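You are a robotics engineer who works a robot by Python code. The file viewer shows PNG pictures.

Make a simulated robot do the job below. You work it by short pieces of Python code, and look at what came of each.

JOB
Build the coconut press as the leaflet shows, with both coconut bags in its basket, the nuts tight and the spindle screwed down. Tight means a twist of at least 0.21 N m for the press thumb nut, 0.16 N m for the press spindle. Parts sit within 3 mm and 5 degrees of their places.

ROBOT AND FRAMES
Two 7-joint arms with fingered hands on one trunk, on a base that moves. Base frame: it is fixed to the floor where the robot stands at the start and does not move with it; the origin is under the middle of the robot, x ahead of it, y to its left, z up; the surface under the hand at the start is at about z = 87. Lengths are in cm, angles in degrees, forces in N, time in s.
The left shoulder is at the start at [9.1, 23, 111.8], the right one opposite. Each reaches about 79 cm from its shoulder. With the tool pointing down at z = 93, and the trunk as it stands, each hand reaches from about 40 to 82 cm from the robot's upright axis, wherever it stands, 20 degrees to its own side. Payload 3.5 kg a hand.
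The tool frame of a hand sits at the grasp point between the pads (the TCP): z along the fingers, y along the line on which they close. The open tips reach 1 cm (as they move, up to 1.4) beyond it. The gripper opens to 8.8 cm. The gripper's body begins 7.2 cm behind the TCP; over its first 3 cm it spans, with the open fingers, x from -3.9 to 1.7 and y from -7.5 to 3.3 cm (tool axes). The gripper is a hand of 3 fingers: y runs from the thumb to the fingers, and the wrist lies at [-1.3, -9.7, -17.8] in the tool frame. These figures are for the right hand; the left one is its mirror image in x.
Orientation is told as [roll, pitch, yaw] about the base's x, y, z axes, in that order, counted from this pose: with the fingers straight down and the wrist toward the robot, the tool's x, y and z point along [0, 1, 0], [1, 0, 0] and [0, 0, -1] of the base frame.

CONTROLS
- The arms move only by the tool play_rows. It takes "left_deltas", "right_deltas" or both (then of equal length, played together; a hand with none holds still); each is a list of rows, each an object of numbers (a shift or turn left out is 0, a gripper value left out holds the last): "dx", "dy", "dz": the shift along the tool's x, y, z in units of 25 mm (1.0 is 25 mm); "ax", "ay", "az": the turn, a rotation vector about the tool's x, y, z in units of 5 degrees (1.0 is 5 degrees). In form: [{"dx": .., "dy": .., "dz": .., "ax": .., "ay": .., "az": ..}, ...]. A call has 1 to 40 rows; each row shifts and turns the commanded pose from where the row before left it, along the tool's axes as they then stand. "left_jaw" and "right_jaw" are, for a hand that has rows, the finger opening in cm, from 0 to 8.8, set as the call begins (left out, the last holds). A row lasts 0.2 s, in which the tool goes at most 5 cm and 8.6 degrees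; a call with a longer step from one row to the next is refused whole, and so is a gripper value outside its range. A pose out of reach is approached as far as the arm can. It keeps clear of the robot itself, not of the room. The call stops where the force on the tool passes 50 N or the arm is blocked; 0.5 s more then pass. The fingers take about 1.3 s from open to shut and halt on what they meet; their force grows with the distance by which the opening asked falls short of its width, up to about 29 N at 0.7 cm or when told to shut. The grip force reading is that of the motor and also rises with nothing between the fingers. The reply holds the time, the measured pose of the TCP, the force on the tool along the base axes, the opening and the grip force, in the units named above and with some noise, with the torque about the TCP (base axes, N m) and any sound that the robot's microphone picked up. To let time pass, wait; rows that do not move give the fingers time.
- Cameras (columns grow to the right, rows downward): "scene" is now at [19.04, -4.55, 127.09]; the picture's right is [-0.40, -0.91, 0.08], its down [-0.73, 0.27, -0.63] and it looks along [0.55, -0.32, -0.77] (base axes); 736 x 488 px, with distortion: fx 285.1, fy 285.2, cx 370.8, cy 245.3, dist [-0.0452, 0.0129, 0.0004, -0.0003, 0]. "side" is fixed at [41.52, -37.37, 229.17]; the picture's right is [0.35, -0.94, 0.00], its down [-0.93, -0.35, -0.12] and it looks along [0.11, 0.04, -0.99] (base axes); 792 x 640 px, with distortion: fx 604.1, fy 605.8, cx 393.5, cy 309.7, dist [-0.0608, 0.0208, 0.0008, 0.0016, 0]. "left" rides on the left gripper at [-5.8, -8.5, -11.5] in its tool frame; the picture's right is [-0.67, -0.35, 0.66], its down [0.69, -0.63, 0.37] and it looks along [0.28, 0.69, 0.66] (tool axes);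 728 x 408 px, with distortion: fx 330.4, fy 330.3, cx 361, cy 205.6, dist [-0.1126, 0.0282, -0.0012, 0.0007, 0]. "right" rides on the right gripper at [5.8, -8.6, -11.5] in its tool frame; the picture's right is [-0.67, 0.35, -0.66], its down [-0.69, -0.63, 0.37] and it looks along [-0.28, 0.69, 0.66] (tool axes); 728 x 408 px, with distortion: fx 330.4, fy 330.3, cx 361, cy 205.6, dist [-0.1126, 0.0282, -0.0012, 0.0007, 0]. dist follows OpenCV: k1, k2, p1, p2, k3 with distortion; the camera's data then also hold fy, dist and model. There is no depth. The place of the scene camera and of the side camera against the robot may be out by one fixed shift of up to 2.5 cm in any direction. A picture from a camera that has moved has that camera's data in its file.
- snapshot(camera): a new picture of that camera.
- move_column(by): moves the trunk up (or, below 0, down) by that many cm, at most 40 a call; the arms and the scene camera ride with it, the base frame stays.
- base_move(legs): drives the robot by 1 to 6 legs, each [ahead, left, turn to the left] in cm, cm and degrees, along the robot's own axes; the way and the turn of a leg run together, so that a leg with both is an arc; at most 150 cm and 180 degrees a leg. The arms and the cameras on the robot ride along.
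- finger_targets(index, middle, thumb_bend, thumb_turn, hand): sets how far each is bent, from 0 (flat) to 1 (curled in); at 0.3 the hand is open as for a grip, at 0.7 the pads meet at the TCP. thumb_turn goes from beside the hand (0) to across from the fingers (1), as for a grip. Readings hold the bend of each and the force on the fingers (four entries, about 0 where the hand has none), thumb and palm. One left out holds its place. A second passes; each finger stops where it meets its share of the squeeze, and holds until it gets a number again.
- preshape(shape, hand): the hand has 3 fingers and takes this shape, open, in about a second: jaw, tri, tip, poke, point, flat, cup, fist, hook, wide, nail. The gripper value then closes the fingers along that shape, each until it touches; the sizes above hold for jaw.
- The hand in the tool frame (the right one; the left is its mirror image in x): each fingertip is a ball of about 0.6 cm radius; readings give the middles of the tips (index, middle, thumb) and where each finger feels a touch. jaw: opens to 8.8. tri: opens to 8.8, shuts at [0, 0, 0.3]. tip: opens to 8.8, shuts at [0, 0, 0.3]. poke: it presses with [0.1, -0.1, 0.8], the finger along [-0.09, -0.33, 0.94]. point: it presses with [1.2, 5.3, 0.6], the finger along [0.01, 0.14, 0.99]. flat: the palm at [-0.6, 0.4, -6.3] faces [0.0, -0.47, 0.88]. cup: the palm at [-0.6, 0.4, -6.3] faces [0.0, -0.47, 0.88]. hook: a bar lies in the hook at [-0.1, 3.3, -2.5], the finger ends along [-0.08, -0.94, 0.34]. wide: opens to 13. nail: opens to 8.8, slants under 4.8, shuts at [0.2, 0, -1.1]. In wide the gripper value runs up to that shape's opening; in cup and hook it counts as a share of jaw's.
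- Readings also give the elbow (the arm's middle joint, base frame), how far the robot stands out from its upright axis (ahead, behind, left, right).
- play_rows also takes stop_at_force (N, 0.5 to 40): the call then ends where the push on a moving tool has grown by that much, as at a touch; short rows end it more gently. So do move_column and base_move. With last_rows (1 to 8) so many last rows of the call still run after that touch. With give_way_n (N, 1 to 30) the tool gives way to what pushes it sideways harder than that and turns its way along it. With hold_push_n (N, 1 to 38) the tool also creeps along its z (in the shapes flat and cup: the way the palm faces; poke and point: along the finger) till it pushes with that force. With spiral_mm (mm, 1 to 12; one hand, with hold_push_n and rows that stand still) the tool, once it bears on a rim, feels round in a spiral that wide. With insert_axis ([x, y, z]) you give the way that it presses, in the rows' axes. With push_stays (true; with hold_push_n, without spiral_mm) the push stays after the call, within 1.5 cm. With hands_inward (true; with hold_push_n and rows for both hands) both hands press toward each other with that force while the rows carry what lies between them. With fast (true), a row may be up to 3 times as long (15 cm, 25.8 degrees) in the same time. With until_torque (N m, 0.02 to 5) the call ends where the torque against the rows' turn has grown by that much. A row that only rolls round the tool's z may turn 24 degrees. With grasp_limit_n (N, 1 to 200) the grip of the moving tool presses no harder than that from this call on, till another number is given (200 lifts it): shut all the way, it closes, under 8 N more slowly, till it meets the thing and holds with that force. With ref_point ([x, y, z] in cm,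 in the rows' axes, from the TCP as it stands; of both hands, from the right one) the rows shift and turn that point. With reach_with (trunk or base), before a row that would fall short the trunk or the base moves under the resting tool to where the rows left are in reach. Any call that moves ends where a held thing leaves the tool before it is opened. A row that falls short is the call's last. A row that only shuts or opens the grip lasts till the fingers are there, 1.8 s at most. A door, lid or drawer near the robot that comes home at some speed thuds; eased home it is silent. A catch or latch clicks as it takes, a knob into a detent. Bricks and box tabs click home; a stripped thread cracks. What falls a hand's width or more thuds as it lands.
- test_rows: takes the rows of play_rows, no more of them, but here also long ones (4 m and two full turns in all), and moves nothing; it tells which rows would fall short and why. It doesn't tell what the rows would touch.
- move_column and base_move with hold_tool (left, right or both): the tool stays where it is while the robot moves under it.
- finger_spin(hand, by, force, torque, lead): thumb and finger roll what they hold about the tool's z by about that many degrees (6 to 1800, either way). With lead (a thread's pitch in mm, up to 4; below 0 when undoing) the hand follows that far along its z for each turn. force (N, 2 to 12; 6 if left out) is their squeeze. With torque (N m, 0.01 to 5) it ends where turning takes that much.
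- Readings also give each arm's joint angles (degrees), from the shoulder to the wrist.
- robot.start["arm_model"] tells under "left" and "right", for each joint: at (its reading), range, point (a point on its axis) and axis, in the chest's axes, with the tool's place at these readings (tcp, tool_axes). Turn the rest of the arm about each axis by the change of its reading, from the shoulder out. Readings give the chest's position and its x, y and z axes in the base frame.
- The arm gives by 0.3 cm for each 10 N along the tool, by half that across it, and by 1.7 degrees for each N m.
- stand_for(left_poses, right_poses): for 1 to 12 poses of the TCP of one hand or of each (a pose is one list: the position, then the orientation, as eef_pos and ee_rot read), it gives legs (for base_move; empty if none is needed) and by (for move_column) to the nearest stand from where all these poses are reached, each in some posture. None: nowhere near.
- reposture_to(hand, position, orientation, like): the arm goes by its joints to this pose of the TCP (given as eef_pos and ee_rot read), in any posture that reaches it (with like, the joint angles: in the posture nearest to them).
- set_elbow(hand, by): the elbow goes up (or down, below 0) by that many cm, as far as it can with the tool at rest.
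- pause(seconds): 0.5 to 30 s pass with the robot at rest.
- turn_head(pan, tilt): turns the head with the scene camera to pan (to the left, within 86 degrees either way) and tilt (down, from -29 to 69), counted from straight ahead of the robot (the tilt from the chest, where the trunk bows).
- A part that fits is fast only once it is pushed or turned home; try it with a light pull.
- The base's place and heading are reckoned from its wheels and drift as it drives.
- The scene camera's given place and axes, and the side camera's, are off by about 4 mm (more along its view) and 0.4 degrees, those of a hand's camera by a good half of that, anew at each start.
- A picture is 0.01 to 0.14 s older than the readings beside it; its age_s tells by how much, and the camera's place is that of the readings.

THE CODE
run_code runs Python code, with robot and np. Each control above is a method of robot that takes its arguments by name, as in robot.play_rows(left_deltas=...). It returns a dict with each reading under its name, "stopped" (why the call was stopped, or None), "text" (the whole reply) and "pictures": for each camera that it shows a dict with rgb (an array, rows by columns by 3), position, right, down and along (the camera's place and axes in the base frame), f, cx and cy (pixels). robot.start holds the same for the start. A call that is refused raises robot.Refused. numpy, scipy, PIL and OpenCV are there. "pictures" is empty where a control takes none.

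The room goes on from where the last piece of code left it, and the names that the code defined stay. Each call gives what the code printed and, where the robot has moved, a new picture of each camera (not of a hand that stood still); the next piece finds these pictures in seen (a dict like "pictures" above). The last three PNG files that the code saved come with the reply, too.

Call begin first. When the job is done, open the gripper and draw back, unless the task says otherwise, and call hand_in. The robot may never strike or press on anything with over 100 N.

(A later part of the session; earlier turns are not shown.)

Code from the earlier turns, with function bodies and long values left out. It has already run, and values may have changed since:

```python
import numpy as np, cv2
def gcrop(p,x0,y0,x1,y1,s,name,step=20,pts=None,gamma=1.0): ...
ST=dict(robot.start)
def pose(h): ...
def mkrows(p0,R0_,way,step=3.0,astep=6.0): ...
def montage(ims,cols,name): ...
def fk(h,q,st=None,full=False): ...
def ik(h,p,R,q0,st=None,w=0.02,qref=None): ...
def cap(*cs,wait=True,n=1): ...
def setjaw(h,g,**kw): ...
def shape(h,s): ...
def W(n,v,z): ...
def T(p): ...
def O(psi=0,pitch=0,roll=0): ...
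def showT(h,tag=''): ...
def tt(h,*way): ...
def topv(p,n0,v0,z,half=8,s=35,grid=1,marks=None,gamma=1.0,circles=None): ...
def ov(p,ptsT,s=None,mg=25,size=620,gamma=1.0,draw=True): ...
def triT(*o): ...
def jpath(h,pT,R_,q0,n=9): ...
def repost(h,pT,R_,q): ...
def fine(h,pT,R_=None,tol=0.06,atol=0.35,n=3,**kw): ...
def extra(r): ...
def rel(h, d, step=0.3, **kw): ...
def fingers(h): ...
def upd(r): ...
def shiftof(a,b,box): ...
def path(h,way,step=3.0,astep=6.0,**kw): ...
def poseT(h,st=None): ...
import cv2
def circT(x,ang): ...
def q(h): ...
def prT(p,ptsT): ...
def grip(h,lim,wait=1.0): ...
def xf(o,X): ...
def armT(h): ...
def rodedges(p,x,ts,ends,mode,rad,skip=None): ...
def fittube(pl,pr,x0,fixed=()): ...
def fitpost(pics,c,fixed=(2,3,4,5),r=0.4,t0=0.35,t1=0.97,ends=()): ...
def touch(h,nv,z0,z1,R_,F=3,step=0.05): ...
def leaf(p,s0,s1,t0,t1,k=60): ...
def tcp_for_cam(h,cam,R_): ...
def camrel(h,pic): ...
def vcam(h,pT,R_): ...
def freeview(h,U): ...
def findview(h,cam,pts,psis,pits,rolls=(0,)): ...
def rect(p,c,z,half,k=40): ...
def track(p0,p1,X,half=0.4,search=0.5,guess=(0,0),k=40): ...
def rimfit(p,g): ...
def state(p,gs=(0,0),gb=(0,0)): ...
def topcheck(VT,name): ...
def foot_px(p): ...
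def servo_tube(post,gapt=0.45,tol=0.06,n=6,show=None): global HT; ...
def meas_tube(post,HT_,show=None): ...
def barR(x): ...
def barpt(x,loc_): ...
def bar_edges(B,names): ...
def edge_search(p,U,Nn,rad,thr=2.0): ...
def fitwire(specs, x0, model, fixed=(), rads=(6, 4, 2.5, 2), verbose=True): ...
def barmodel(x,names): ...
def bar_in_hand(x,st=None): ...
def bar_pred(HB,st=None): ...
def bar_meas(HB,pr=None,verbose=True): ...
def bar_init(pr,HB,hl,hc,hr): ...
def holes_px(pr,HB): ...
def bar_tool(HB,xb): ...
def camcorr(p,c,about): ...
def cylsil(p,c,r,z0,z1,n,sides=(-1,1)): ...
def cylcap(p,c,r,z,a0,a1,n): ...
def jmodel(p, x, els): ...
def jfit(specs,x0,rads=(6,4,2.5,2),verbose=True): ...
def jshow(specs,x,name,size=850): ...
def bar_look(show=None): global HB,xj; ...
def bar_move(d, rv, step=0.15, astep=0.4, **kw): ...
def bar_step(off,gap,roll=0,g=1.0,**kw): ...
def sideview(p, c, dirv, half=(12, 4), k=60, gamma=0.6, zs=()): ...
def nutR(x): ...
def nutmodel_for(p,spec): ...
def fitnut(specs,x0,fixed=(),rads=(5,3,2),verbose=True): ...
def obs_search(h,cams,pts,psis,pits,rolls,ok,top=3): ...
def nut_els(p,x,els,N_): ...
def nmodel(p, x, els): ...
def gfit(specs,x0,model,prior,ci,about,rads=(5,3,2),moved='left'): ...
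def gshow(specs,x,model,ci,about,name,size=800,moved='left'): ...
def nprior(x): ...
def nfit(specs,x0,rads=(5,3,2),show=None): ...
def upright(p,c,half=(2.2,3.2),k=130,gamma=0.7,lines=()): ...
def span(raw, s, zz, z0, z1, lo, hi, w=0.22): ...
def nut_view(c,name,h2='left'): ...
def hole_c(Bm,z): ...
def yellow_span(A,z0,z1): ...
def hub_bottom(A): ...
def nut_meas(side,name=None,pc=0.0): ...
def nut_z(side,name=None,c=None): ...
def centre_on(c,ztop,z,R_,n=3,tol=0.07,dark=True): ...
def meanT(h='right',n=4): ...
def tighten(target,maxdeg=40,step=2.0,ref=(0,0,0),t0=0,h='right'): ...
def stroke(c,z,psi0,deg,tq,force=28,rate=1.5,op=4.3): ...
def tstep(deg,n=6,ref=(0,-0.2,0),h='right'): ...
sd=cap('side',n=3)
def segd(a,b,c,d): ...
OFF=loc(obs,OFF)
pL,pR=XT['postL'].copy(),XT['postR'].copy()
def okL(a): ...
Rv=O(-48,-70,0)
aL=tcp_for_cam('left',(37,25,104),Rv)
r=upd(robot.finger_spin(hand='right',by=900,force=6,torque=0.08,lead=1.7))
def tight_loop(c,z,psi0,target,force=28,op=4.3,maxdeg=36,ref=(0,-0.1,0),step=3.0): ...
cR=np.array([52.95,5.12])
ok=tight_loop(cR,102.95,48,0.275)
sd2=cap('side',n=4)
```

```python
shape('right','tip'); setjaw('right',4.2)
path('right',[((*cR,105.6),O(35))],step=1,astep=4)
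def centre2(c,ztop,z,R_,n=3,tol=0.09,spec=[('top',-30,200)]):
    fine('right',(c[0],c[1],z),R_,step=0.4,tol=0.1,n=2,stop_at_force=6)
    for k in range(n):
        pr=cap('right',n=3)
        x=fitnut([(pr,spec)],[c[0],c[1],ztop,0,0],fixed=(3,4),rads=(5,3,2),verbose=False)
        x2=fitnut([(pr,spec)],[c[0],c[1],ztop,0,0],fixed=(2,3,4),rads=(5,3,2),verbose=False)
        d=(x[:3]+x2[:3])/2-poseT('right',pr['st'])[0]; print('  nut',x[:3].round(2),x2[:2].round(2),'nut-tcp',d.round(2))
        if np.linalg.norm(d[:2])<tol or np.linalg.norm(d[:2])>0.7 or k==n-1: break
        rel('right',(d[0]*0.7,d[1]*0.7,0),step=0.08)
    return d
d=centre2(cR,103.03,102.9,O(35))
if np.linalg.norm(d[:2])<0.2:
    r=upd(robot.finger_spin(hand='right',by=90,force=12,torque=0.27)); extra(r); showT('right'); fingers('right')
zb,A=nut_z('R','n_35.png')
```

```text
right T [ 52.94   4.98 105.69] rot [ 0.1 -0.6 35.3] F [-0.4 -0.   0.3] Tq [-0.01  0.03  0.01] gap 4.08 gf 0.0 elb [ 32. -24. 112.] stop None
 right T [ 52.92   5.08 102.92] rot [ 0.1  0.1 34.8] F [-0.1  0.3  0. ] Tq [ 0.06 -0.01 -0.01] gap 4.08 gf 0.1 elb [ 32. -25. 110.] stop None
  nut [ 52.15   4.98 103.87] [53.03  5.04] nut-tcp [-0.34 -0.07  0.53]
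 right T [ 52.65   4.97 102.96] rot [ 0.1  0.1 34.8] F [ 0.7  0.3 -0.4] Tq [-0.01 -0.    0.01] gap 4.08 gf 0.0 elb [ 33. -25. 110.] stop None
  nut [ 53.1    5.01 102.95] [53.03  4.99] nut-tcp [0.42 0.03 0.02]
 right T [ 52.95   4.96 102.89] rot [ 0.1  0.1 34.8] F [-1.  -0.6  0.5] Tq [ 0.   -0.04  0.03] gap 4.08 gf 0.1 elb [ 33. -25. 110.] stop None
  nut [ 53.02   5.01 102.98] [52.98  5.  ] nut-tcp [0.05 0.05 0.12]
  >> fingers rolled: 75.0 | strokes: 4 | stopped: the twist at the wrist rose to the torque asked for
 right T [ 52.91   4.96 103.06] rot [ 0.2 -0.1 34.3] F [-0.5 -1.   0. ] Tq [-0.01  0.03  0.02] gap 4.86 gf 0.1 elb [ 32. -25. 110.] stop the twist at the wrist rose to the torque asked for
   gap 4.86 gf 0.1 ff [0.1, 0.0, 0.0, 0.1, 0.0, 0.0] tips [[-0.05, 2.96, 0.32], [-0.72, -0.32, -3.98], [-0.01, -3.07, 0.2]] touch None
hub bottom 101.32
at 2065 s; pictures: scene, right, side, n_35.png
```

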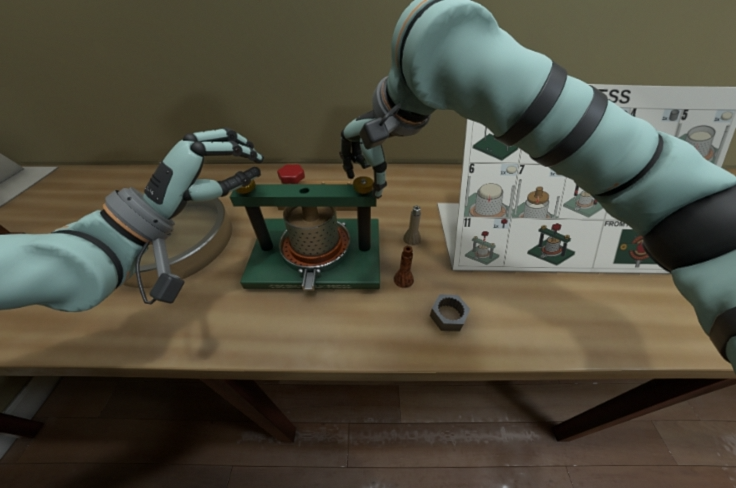

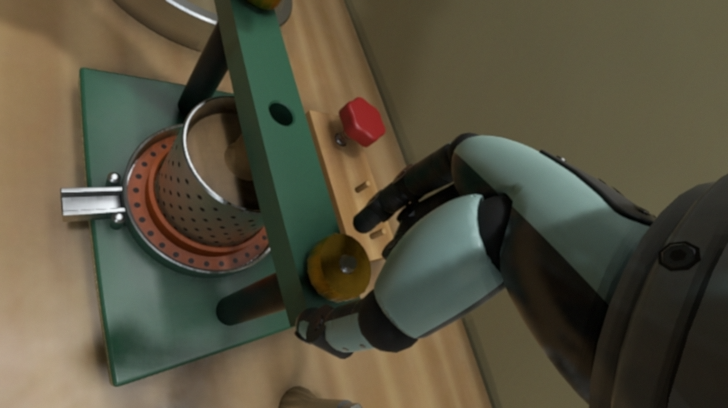

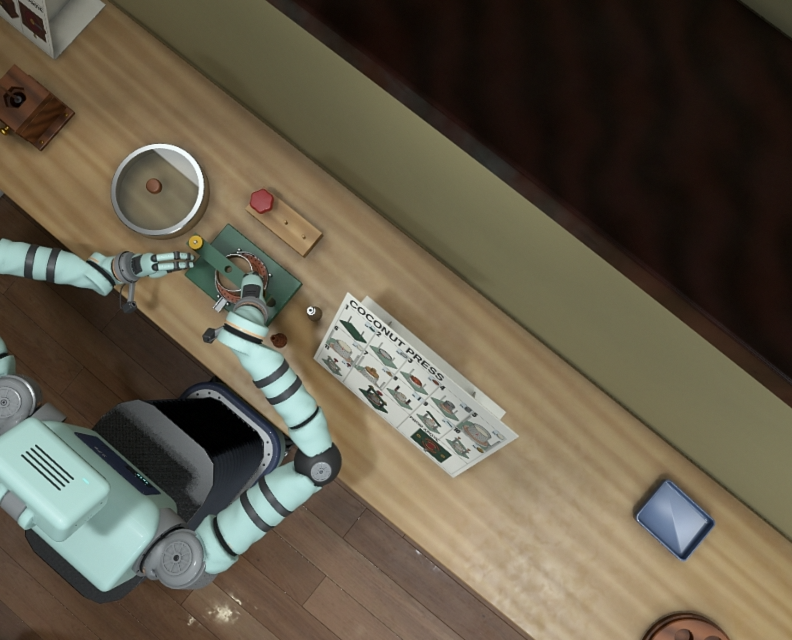

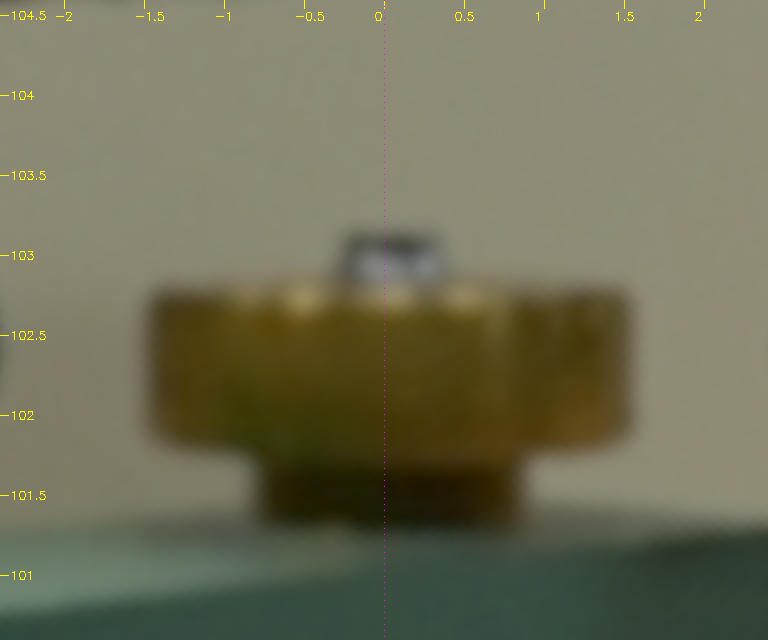

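```python
def verify(c,ztop,z,psi,target,maxdeg=16,force=28,op=4.3):
    d=centre2(c,ztop,z,O(psi),tol=0.08)
    F,T0s=meanT(n=6); print(' zero',F.round(1),T0s.round(3))
    grip('right',force); a=0; m=0
    while a<maxdeg:
        s=2.5 if m<target-0.09 else 1.25
        m=tstep(s,n=5,ref=(0,-0.1,0))-T0s[2]; a+=s
        F=T(ST['right_ft_force']); tips=np.array(ST['right_fingertips'])
        if m>=target or np.linalg.norm(F[:2])>6.5 or abs(tips[2,0])>0.45: break
    fingers('right'); setjaw('right',op+0.3); upd(robot.pause(seconds=0.8)); return m
rel('right',(0,0,2.5),step=0.5); shape('right','tri'); setjaw('right',4.3)
m=verify((52.98,5.0),103.0,102.92,35,0.265); print(m)
```

```text
right T [ 52.93   4.88 105.46] rot [ 0.3 -0.1 34.7] F [-0.4 -1.2 -0.1] Tq [ 0.    0.05 -0.01] gap 4.86 gf 0.1 elb [ 32. -25. 112.] stop None
 right T [ 52.86   4.81 103.02] rot [-0.1 -0.4 34.7] F [-0.7  0.5 -0.1] Tq [ 0.02 -0.   -0.01] gap 4.27 gf 0.1 elb [ 32. -25. 110.] stop None
  nut [ 53.06   5.   103.02] [53.07  5.01] nut-tcp [ 0.2   0.18 -0.01]
 right T [ 53.01   5.03 103.03] rot [-0.1 -0.3 34.7] F [ 0.2 -0.3  0.6] Tq [ 0.   -0.01  0.  ] gap 4.27 gf 0.1 elb [ 32. -25. 110.] stop None
  nut [ 52.97   5.08 103.  ] [52.97  5.08] nut-tcp [-0.04  0.05 -0.03]
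 zero [0. 0. 0.] [0.01 0.01 0.01]
 right T [ 52.91   5.11 102.89] rot [-0.1 -0.4 34.7] F [-0.   0.4 -0.4] Tq [-0.01 -0.04 -0.03] gap 1.94 gf 20.1 elb [ 32. -25. 110.] stop None
   gap 1.94 gf 20.1 ff [9.4, 11.3, 0.1, 0.0, 20.7, 0.0] tips [[0.73, 1.61, 0.32], [-0.81, 1.75, 0.41], [0.04, -1.97, 0.23]] touch [[0.67, 1.26, 0.35], [-0.81, 1.31, 0.31], [-0.07, -1.62, 0.21]]
+2.5 yaw 32.3 [ 0.02  0.02 -0.02  0.05  0.    0.02] mean 0.015 F [-0.8  0.5  0.3] []
+2.5 yaw 30.0 [ 0.02 -0.06 -0.08 -0.04 -0.01  0.  ] mean -0.028 F [ 0.8 -1.5  0.1] []
+2.5 yaw 27.7 [0.03 0.03 0.03 0.08 0.07 0.08] mean 0.053 F [-1.  -0.5  0.2] []
+2.5 yaw 25.1 [0.08 0.12 0.08 0.09 0.1  0.13] mean 0.100 F [-0.9 -0.6 -0.2] []
+2.5 yaw 22.5 [0.22 0.14 0.17 0.22 0.2  0.16] mean 0.185 F [-2.3 -0.6 -0. ] []
+1.2 yaw 21.4 [0.18 0.12 0.24 0.23 0.28 0.25] mean 0.217 F [-1.9 -2.9  0.2] []
+1.2 yaw 20.5 [0.25 0.25 0.29 0.28 0.24 0.27] mean 0.263 F [-1.5 -2.5  0.2] []
+1.2 yaw 19.0 [0.28 0.3  0.3  0.27 0.31 0.34] mean 0.300 F [ 0.3 -1.4  0.9] []
   gap 1.74 gf 28.2 ff [19.4, 15.2, 0.0, 0.1, 28.0, 0.1] tips [[0.79, 1.51, 0.24], [-0.77, 1.52, 0.38], [-0.02, -1.88, 0.2]] touch [[0.69, 1.3, 0.29], [-0.61, 1.31, 0.41], [0.12, -1.61, 0.16]]
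0.2916666666666665
at 2110 s; pictures: scene, right, side
```

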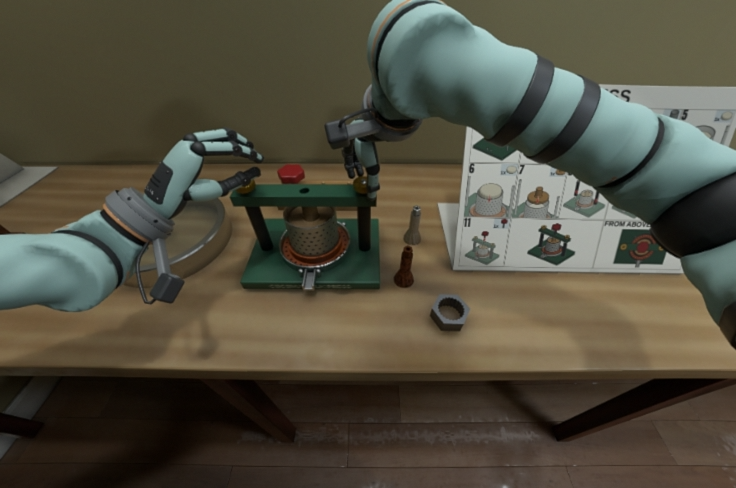

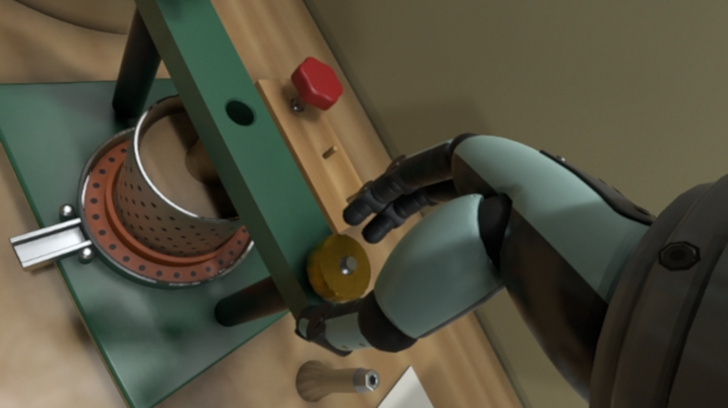

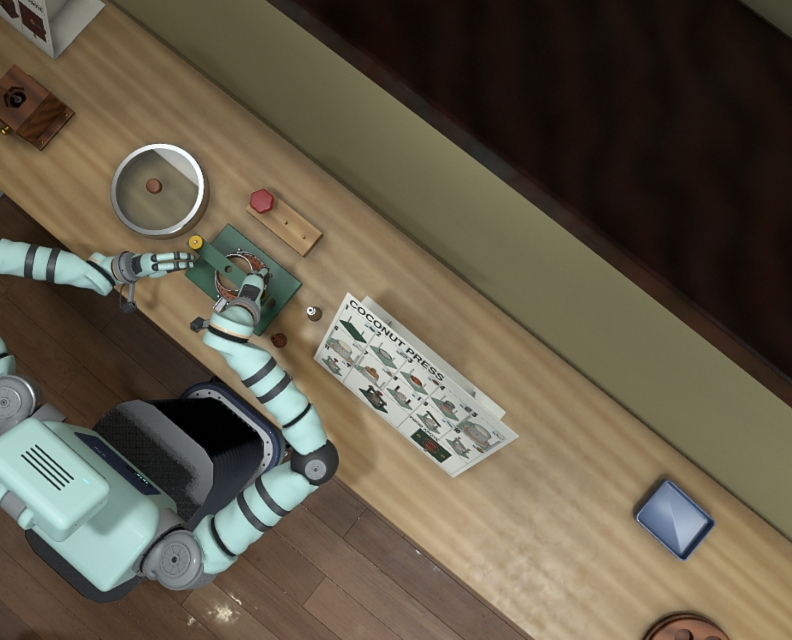

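```python
fingers('right')
rel('right',(0,0,7),step=0.6)
path('right',[((42,-8,112),O(20))],step=2,astep=4)
path('left',[(aL+[-2,7,6],Rv)],step=1.5,astep=4)
SP=xf(OFF,np.array([64.3,25,94.5]))+[-0.03,0.29,0]; print(SP)
qb=jpath('left',(50,30,114),O(-40),[125,85,-85,105,115,-85,30])
```

```text
gap 4.51 gf 0.1 ff [0.1, 0.1, 0.0, 0.0, 0.0, 0.0] tips [[0.68, 2.98, 0.29], [-0.8, 2.8, 0.3], [0.07, -3.08, 0.24]] touch None
 right T [ 52.97   5.05 109.96] rot [ 0.2 -0.2 18.4] F [-0.  -0.5  0.8] Tq [ 0.02  0.02 -0.02] gap 4.51 gf 0.0 elb [ 32. -23. 116.] stop None
 right T [ 41.9   -8.25 111.97] rot [-0.2 -0.2 19.9] F [-0.4  1.3 -0.4] Tq [ 0.01  0.   -0.01] gap 4.52 gf 0.0 elb [ 23. -37. 118.] stop None
 left T [ 48.48  25.79 113.99] rot [ -0.2 -70.  -47.6] F [ 0.8 -0.2 -0.5] Tq [ 0.   -0.01  0.02] gap 0.55 gf 0.1 elb [ 15.  60. 119.] stop None
[70.13 18.46 94.5 ]
[ 91.7 107.5 -87.8 132.1  88.2  39.5 -11. ] [121.63  90.33 -83.39 103.55 134.58 -78.78  29.35] 0.0
0.0 [ 48.27  25.96 114.23] [ -0. -70. -48.] elb [ 15.  60. 119.]
0.12 [ 50.23  25.48 112.98] [ -0. -61. -47.] elb [ 16.  60. 119.]
0.25 [ 51.72  25.37 111.97] [ -1. -52. -46.] elb [ 18.  59. 120.]
0.38 [ 52.69  25.56 111.27] [ -2. -43. -45.] elb [ 19.  59. 120.]
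0.5 [ 53.09  26.01 110.94] [ -3. -34. -43.] elb [ 20.  58. 121.]
0.62 [ 52.95  26.68 111.02] [ -3. -25. -42.] elb [ 21.  58. 121.]
0.75 [ 52.32  27.57 111.54] [ -3. -16. -41.] elb [ 21.  57. 122.]
0.88 [ 51.29  28.68 112.54] [ -2.  -8. -40.] elb [ 22.  56. 123.]
1.0 [ 50.  30. 114.] [  0.  -0. -40.] elb [ 23.  55. 124.]
at 2118 s; pictures: scene, right, left, side
```

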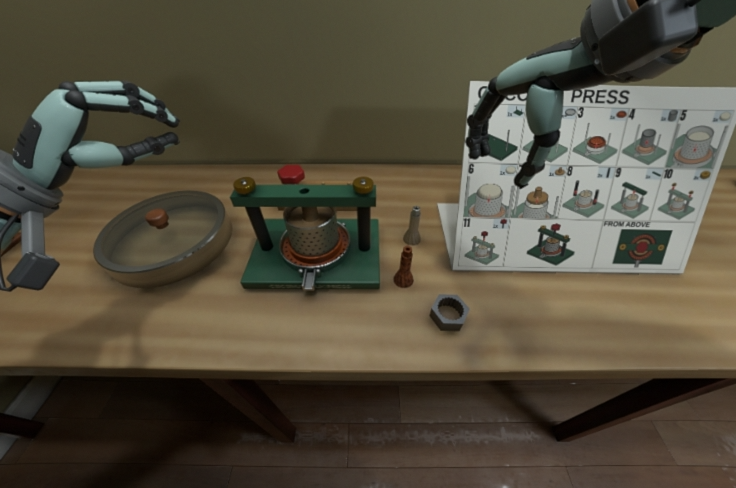

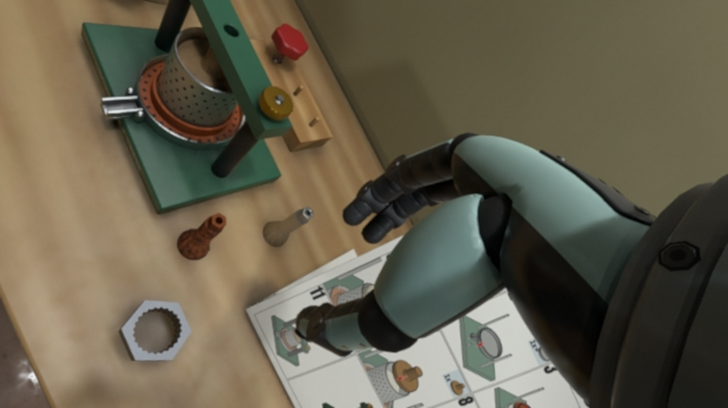

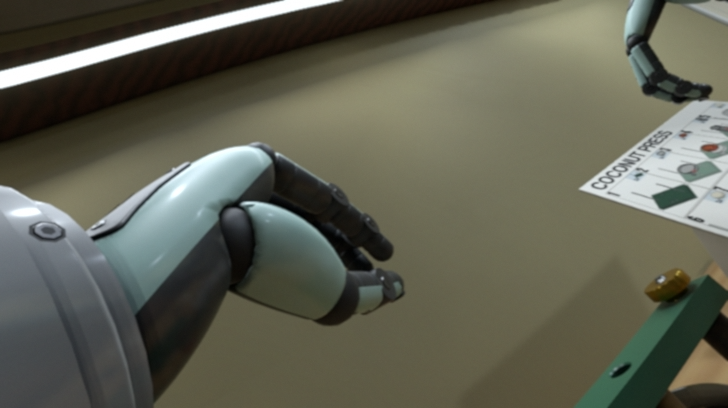

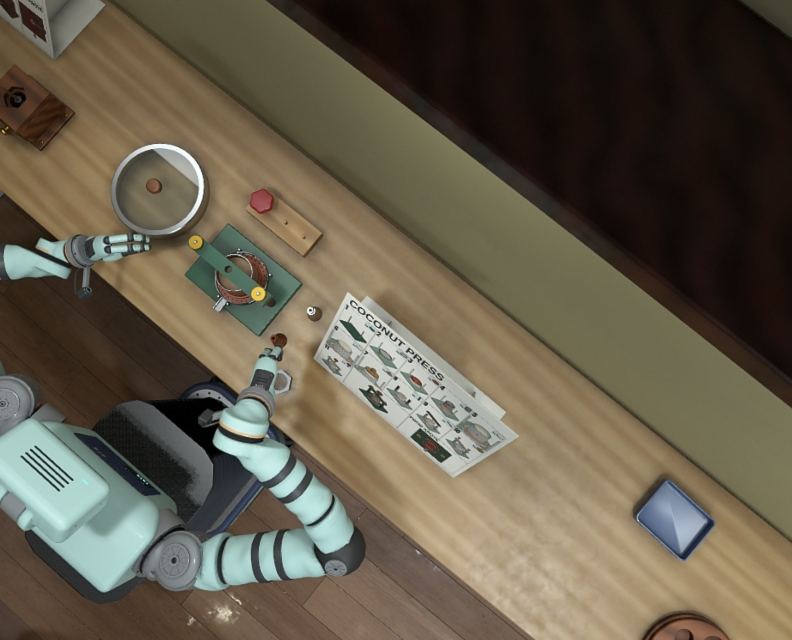

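```python
repost('left',(50,30,114),O(-40),qb)
shape('left','tri'); setjaw('left',6.5)
for yw in (-40,-60,-80):
    qq,e=ik('left',W(SP[0],SP[1],93.8),O(yw),q('left')); J=T(fk('left',qq,full=True)[2]); print(yw,qq.round(0),round(e,2),'elb',J[3].round(0),'wr',J[5].round(0),'fore-nut',round(segd(J[3],J[5],pL,pL),1),tt('left',((66,24,108),O(yw)),((SP[0],SP[1],102),O(yw)),((SP[0],SP[1],93.8),O(yw)))[:60])
path('left',[((63,26,110),O(-55)),((SP[0]-1,SP[1]+2,103),O(-60))],step=1.5,astep=4)
pA=cap('left',n=4)
montage([ov(pA,circT([*SP,2.7],np.linspace(0,6.28,30)),size=900,mg=50,draw=False,gamma=0.7)],1,'sp_1.png')
```

```text
left T [ 50.01  30.03 113.89] rot [  0.1  -0.1 -39.8] F [ 0.4  0.3 -0.1] Tq [-0.03  0.02  0.  ] gap 0.55 gf 0.0 elb [ 22.  55. 123.] stop None
[119.4, 90.9, -79.8, 104.2, 134.4, -80.3, 30.6]
-40 [ 99.  44. -83.  51. 121. -58.   5.] 0.0 elb [ 38.  38. 113.] wr [ 64.  26. 112.] fore-nut 10.9 every row is in reach
-60 [ 97.  36. -73.  30. 137. -74. -26.] 0.01 elb [ 39.  35. 111.] wr [ 66.  27. 112.] fore-nut 11.1 every row is in reach
-80 [100.  28. -80.  11. 159. -91. -48.] 1.99 elb [ 39.  30. 111.] wr [ 67.  28. 112.] fore-nut 10.4 left hand would fall short: row 7, 8, 9 (row 7: the arm is s
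 left T [ 69.1   20.32 102.98] rot [ -0.3   0.1 -60.2] F [-0.1  0.1  0.9] Tq [-0.03 -0.05  0.01] gap 6.4 gf 0.0 elb [ 37.  37. 116.] stop None
at 2128 s; pictures: scene, left, side, sp_1.png
```

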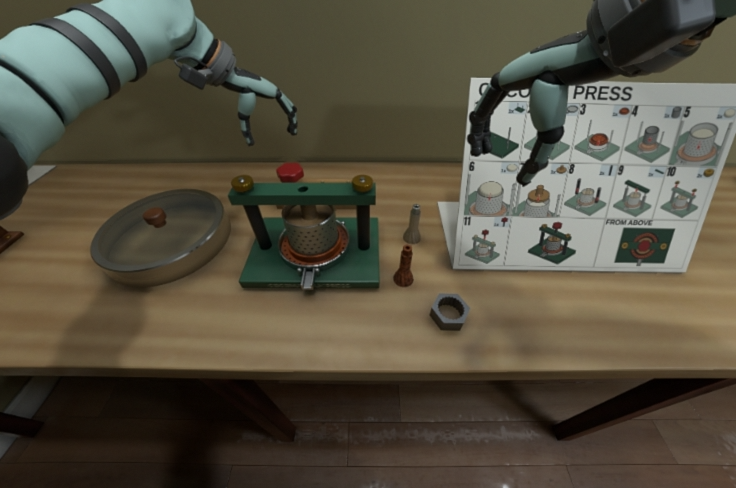

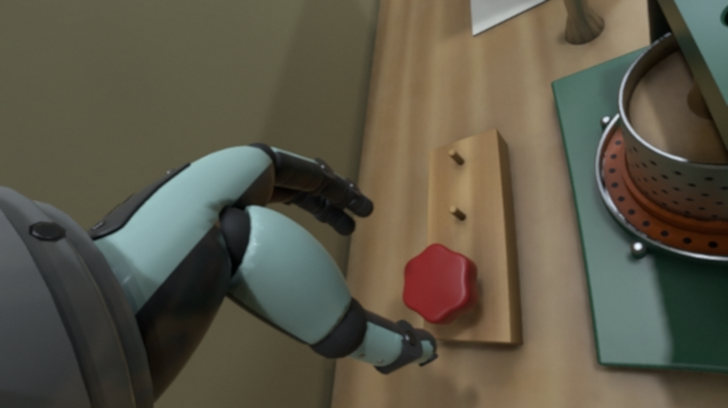

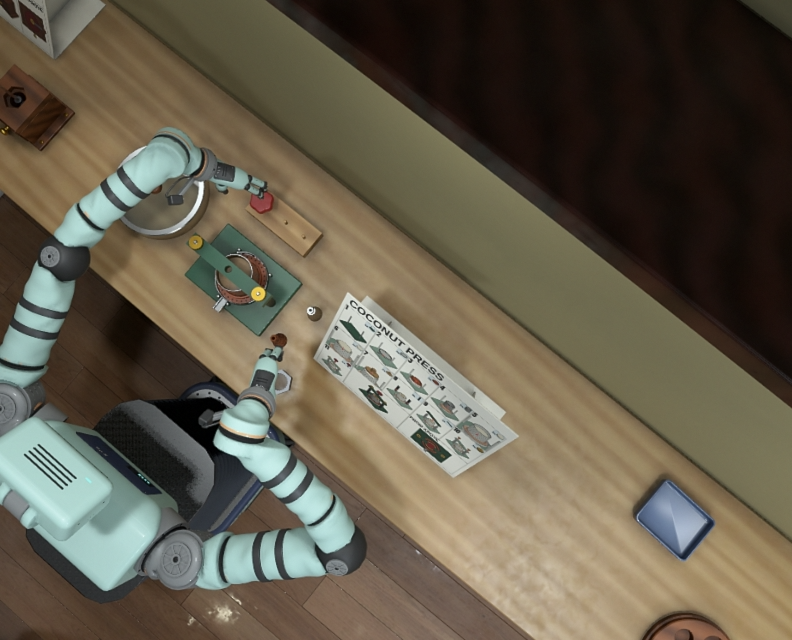

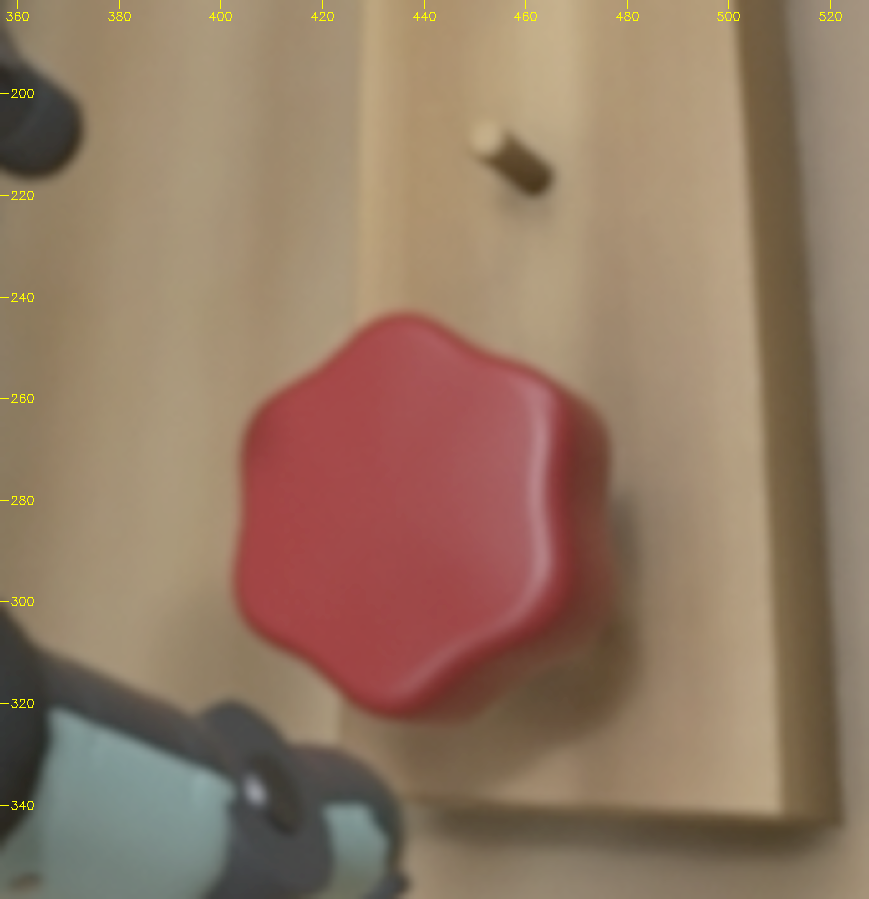

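```python
pr=cap('right',n=4)
def redmask(p,c,rad):
    im=p['rgb'].astype(float); u=prT(p,[c])[0]; yy,xx=np.mgrid[:im.shape[0],:im.shape[1]]
    m=(im[...,0]>1.45*im[...,1])&(im[...,2]>0.72*im[...,1])&((xx-u[0])**2+(yy-u[1])**2<rad**2)
    n,lab=cv2.connectedComponents(cv2.morphologyEx(m.astype(np.uint8),cv2.MORPH_CLOSE,np.ones((5,5)))); k=np.argmax(np.bincount(lab.ravel())[1:])+1
    return lab==k
for p_,rad in((pA,60),(pr,30)):
    m=redmask(p_,SP,rad); yy,xx=np.nonzero(m); print(xx.mean(),yy.mean(),m.sum())
    p_['kc']=(xx.mean(),yy.mean())
print(triT((pA,*pA['kc']),(pr,*pr['kc'])))
U=upright(pr,[SP[0],SP[1],92.5],half=(4,4),k=90,lines=(0,))
montage([topv(pA,SP[0],SP[1],94.4,half=4,s=90,gamma=0.7),U[0]],2,'sp_2.png')
```

```text
438.2941964285714 282.734375 4480
290.12406015037595 40.14661654135338 798
(array([70.72, 19.13, 94.  ]), [0.08, 0.08])
at 2129 s; pictures: scene, side, sp_2.png
```

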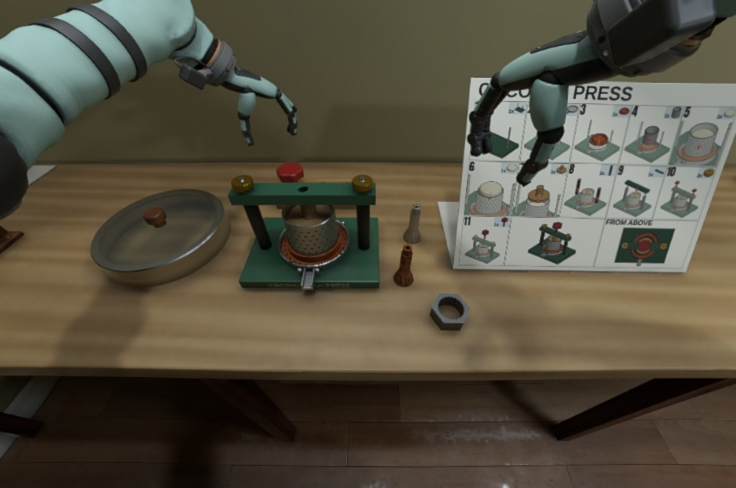

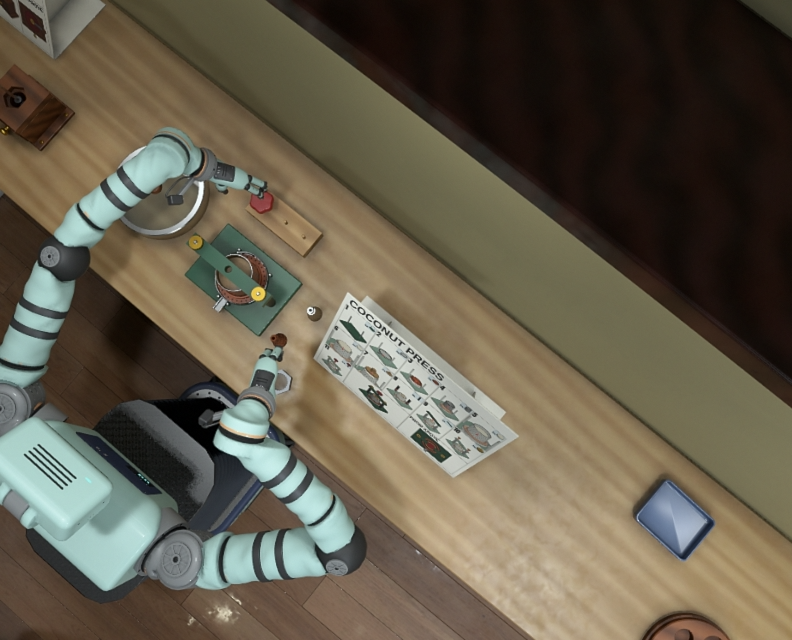

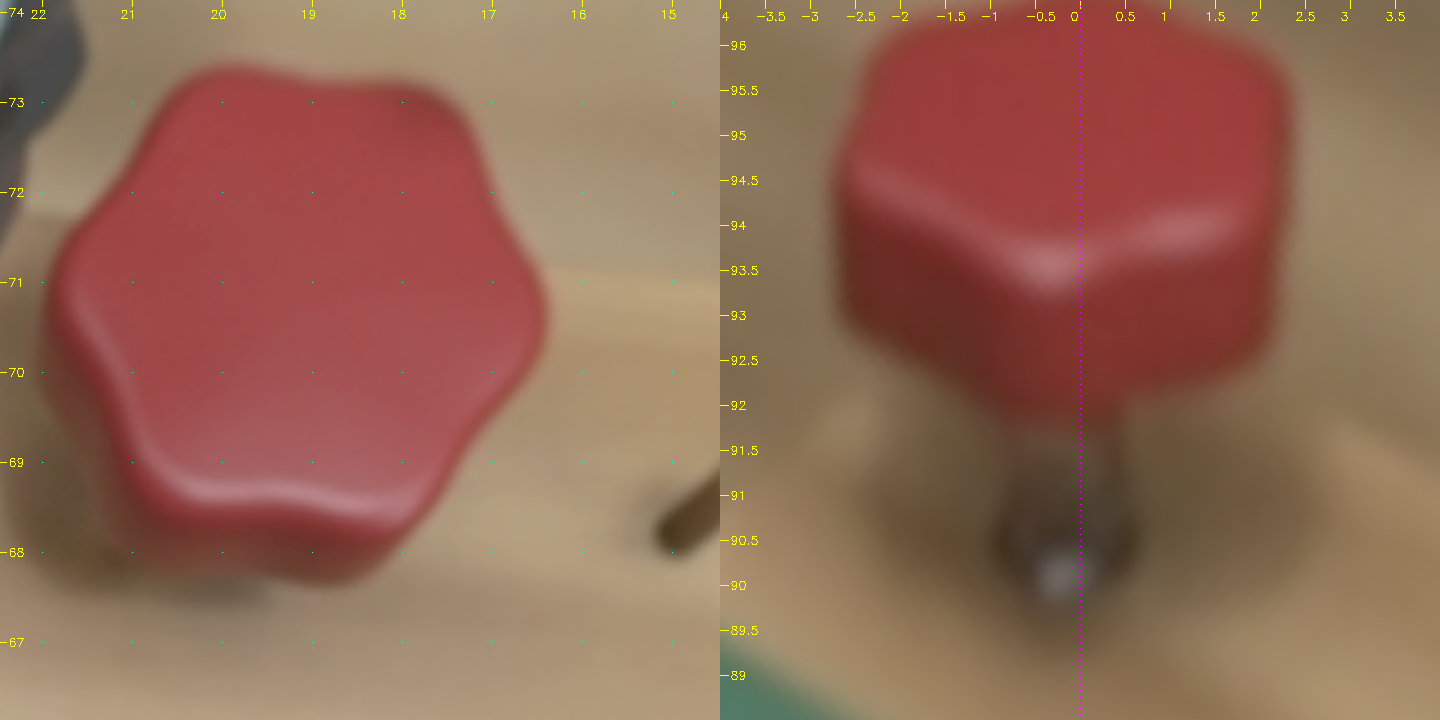

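```python
KN=np.array([70.73,19.14,94.0])
print(tt('left',((KN[0],KN[1],103),O(-4)),((KN[0],KN[1],94.2),O(-4))))
qq,e=ik('left',W(KN[0],KN[1],94.2),O(-4),q('left')); J=T(fk('left',qq,full=True)[2]); print(qq.round(0),J[3].round(0),J[5].round(0),'fore-nut',round(segd(J[3],J[5],pL,pL),1))
path('left',[((KN[0],KN[1],103),O(-4))],step=1.5,astep=4)
fine('left',(KN[0],KN[1],97.5),O(-4),step=0.6,tol=0.1,n=2,stop_at_force=6)
pB=cap('left',n=4); J=armT('left'); print(J[3].round(0),J[5].round(0),'fore-nut',round(segd(J[3],J[5],pL,pL),1))
U=upright(pB,[KN[0],KN[1],93],half=(4,4.5),k=80,lines=(0,))
montage([topv(pB,KN[0],KN[1],94.7,half=4,s=90,gamma=0.7,circles=[(KN[0],KN[1],2.72),(KN[0],KN[1],2.4)]),U[0]],2,'sp_3.png')
```

```text
every row is in reach
[105.  44. -92.  59.  97. -62.  64.] [ 38.  37. 115.] [ 61.  21. 112.] fore-nut 9.7
 left T [ 70.67  19.04 103.06] rot [ 0.2 -0.4 -4.1] F [-0.2 -0.1  0.5] Tq [0.04 0.01 0.01] gap 6.4 gf 0.1 elb [ 36.  37. 122.] stop None
 left T [70.81 19.01 97.52] rot [ 0.1 -0.2 -4.1] F [-0.1 -0.   0.4] Tq [-0.04 -0.03 -0.01] gap 6.4 gf 0.0 elb [ 37.  37. 119.] stop None
[ 37.  37. 119.] [ 61.  21. 116.] fore-nut 13.2
at 2136 s; pictures: scene, left, side, sp_3.png
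```

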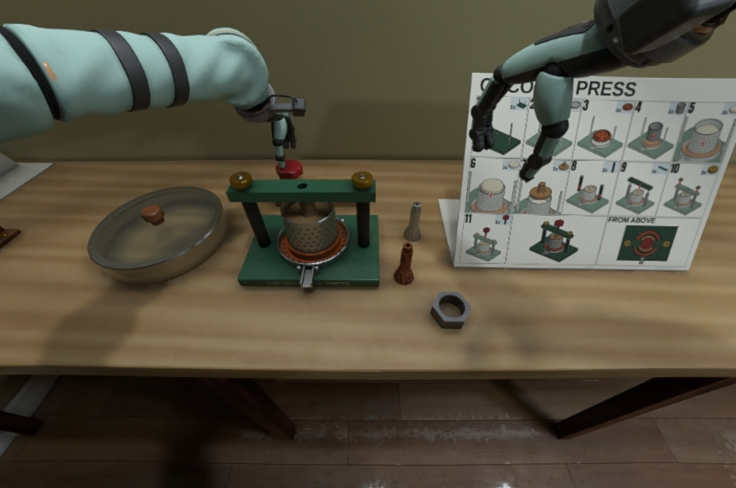

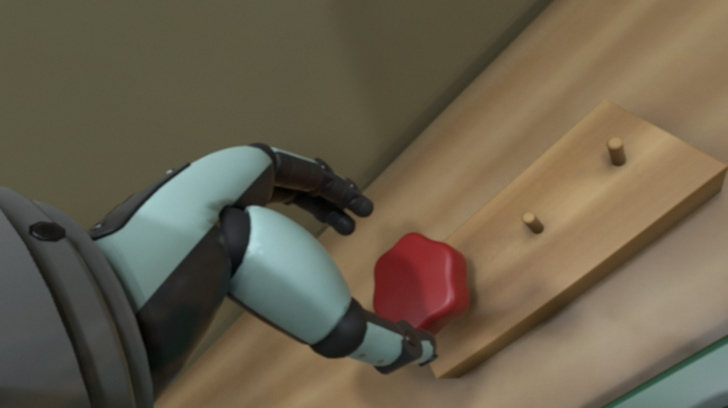

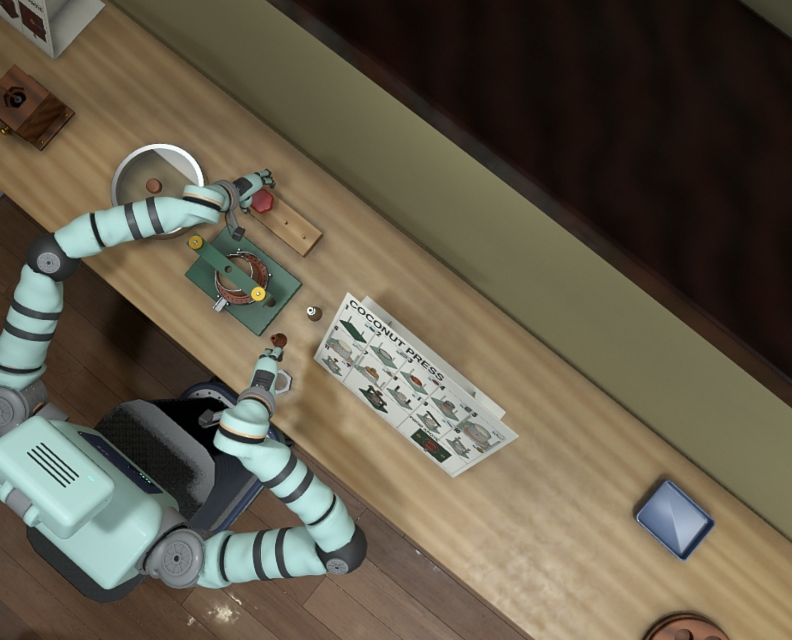

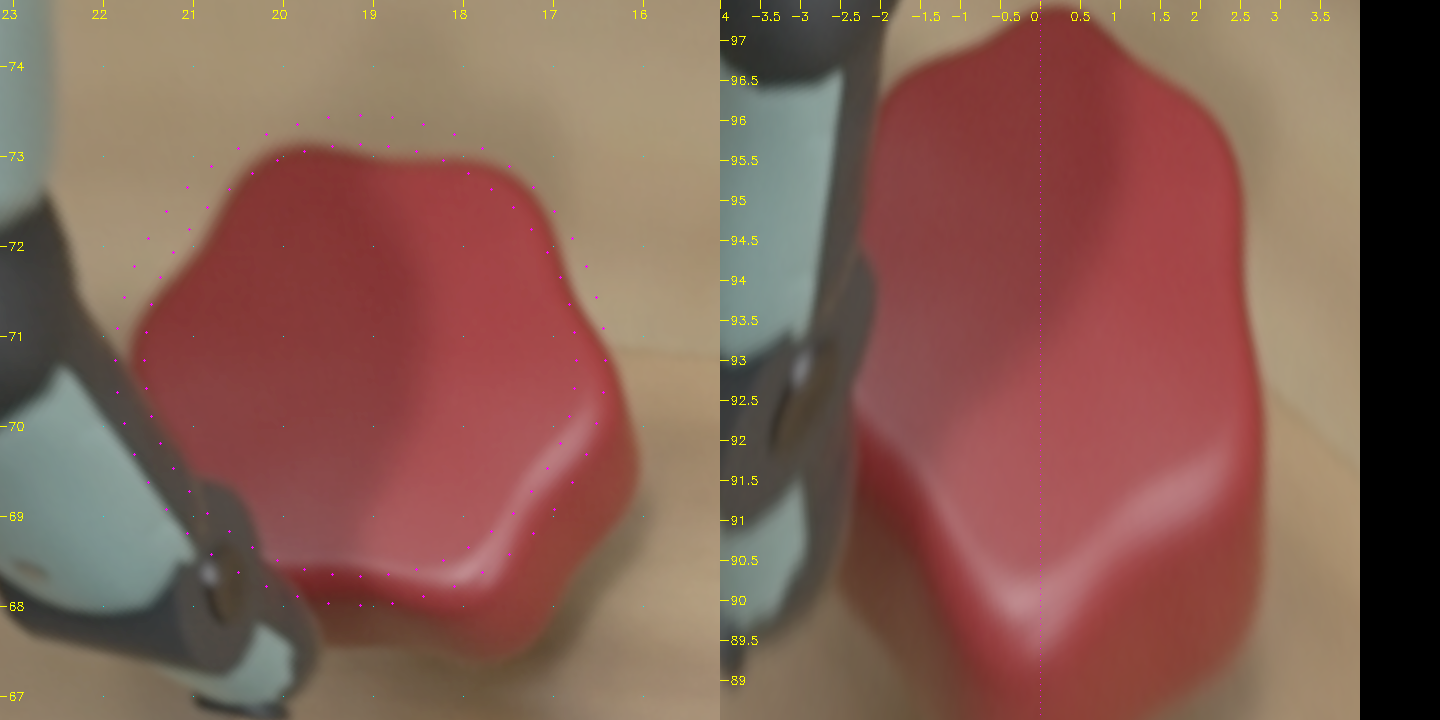

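```python
KN=np.array([70.72,19.11,93.75])
fine('left',(KN[0],KN[1],94.05),O(-5),step=0.25,tol=0.08,n=3,stop_at_force=5)
grip('left',16); F,Tq=meanT('left',n=3); print(F.round(1))
pC=cap('left',n=3)
r=rel('left',(0,0,1.0),step=0.05,stop_at_force=6); print(meanT('left',n=3)[0].round(1)); fingers('left')
pD=cap('left',n=3); pr=cap('right',n=4)
U=upright(pr,[KN[0],KN[1],92.5],half=(4,4.5),k=70,lines=(0,))
montage([gcrop(pC,290,190,480,350,4,None,gamma=0.7),U[0]],2,'sp_4.png')
```

```text
left T [70.76 19.34 94.07] rot [ 0.2  0.  -5.1] F [-0.1  1.   0.6] Tq [-0.    0.04 -0.04] gap 6.4 gf 0.1 elb [ 37.  37. 118.] stop None
 left T [70.76 19.34 94.1 ] rot [ 0.2  0.  -5.1] F [ 0.  -0.1  1. ] Tq [-0.03  0.01 -0.02] gap 4.59 gf 16.0 elb [ 37.  37. 118.] stop None
   gap 4.59 gf 16.0 ff [8.2, 7.0, 0.0, 0.0, 15.4, 0.0] tips [[-0.65, 2.97, 0.24], [0.68, 2.86, 0.31], [-0.02, -3.11, 0.16]] touch [[-0.73, 2.65, 0.37], [0.58, 2.55, 0.33], [-0.09, -2.75, 0.28]]
[-0.4  0.   0.6]
 left T [70.78 19.23 95.06] rot [ 0.2  0.  -5.1] F [-0.1 -0.1 -1.4] Tq [ 0.   -0.01  0.02] gap 4.58 gf 16.3 elb [ 37.  37. 119.] stop None
[ 0.2 -0.1 -1.3]
   gap 4.58 gf 16.2 ff [8.2, 6.6, 0.1, 0.0, 14.8, 0.0] tips [[-0.82, 3.0, 0.29], [0.68, 2.86, 0.31], [-0.02, -3.11, 0.16]] touch [[-0.7, 2.7, 0.38], [0.6, 2.59, 0.29], [-0.11, -2.67, 0.32]]
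at 2153 s; pictures: scene, left, side, sp_4.png
```

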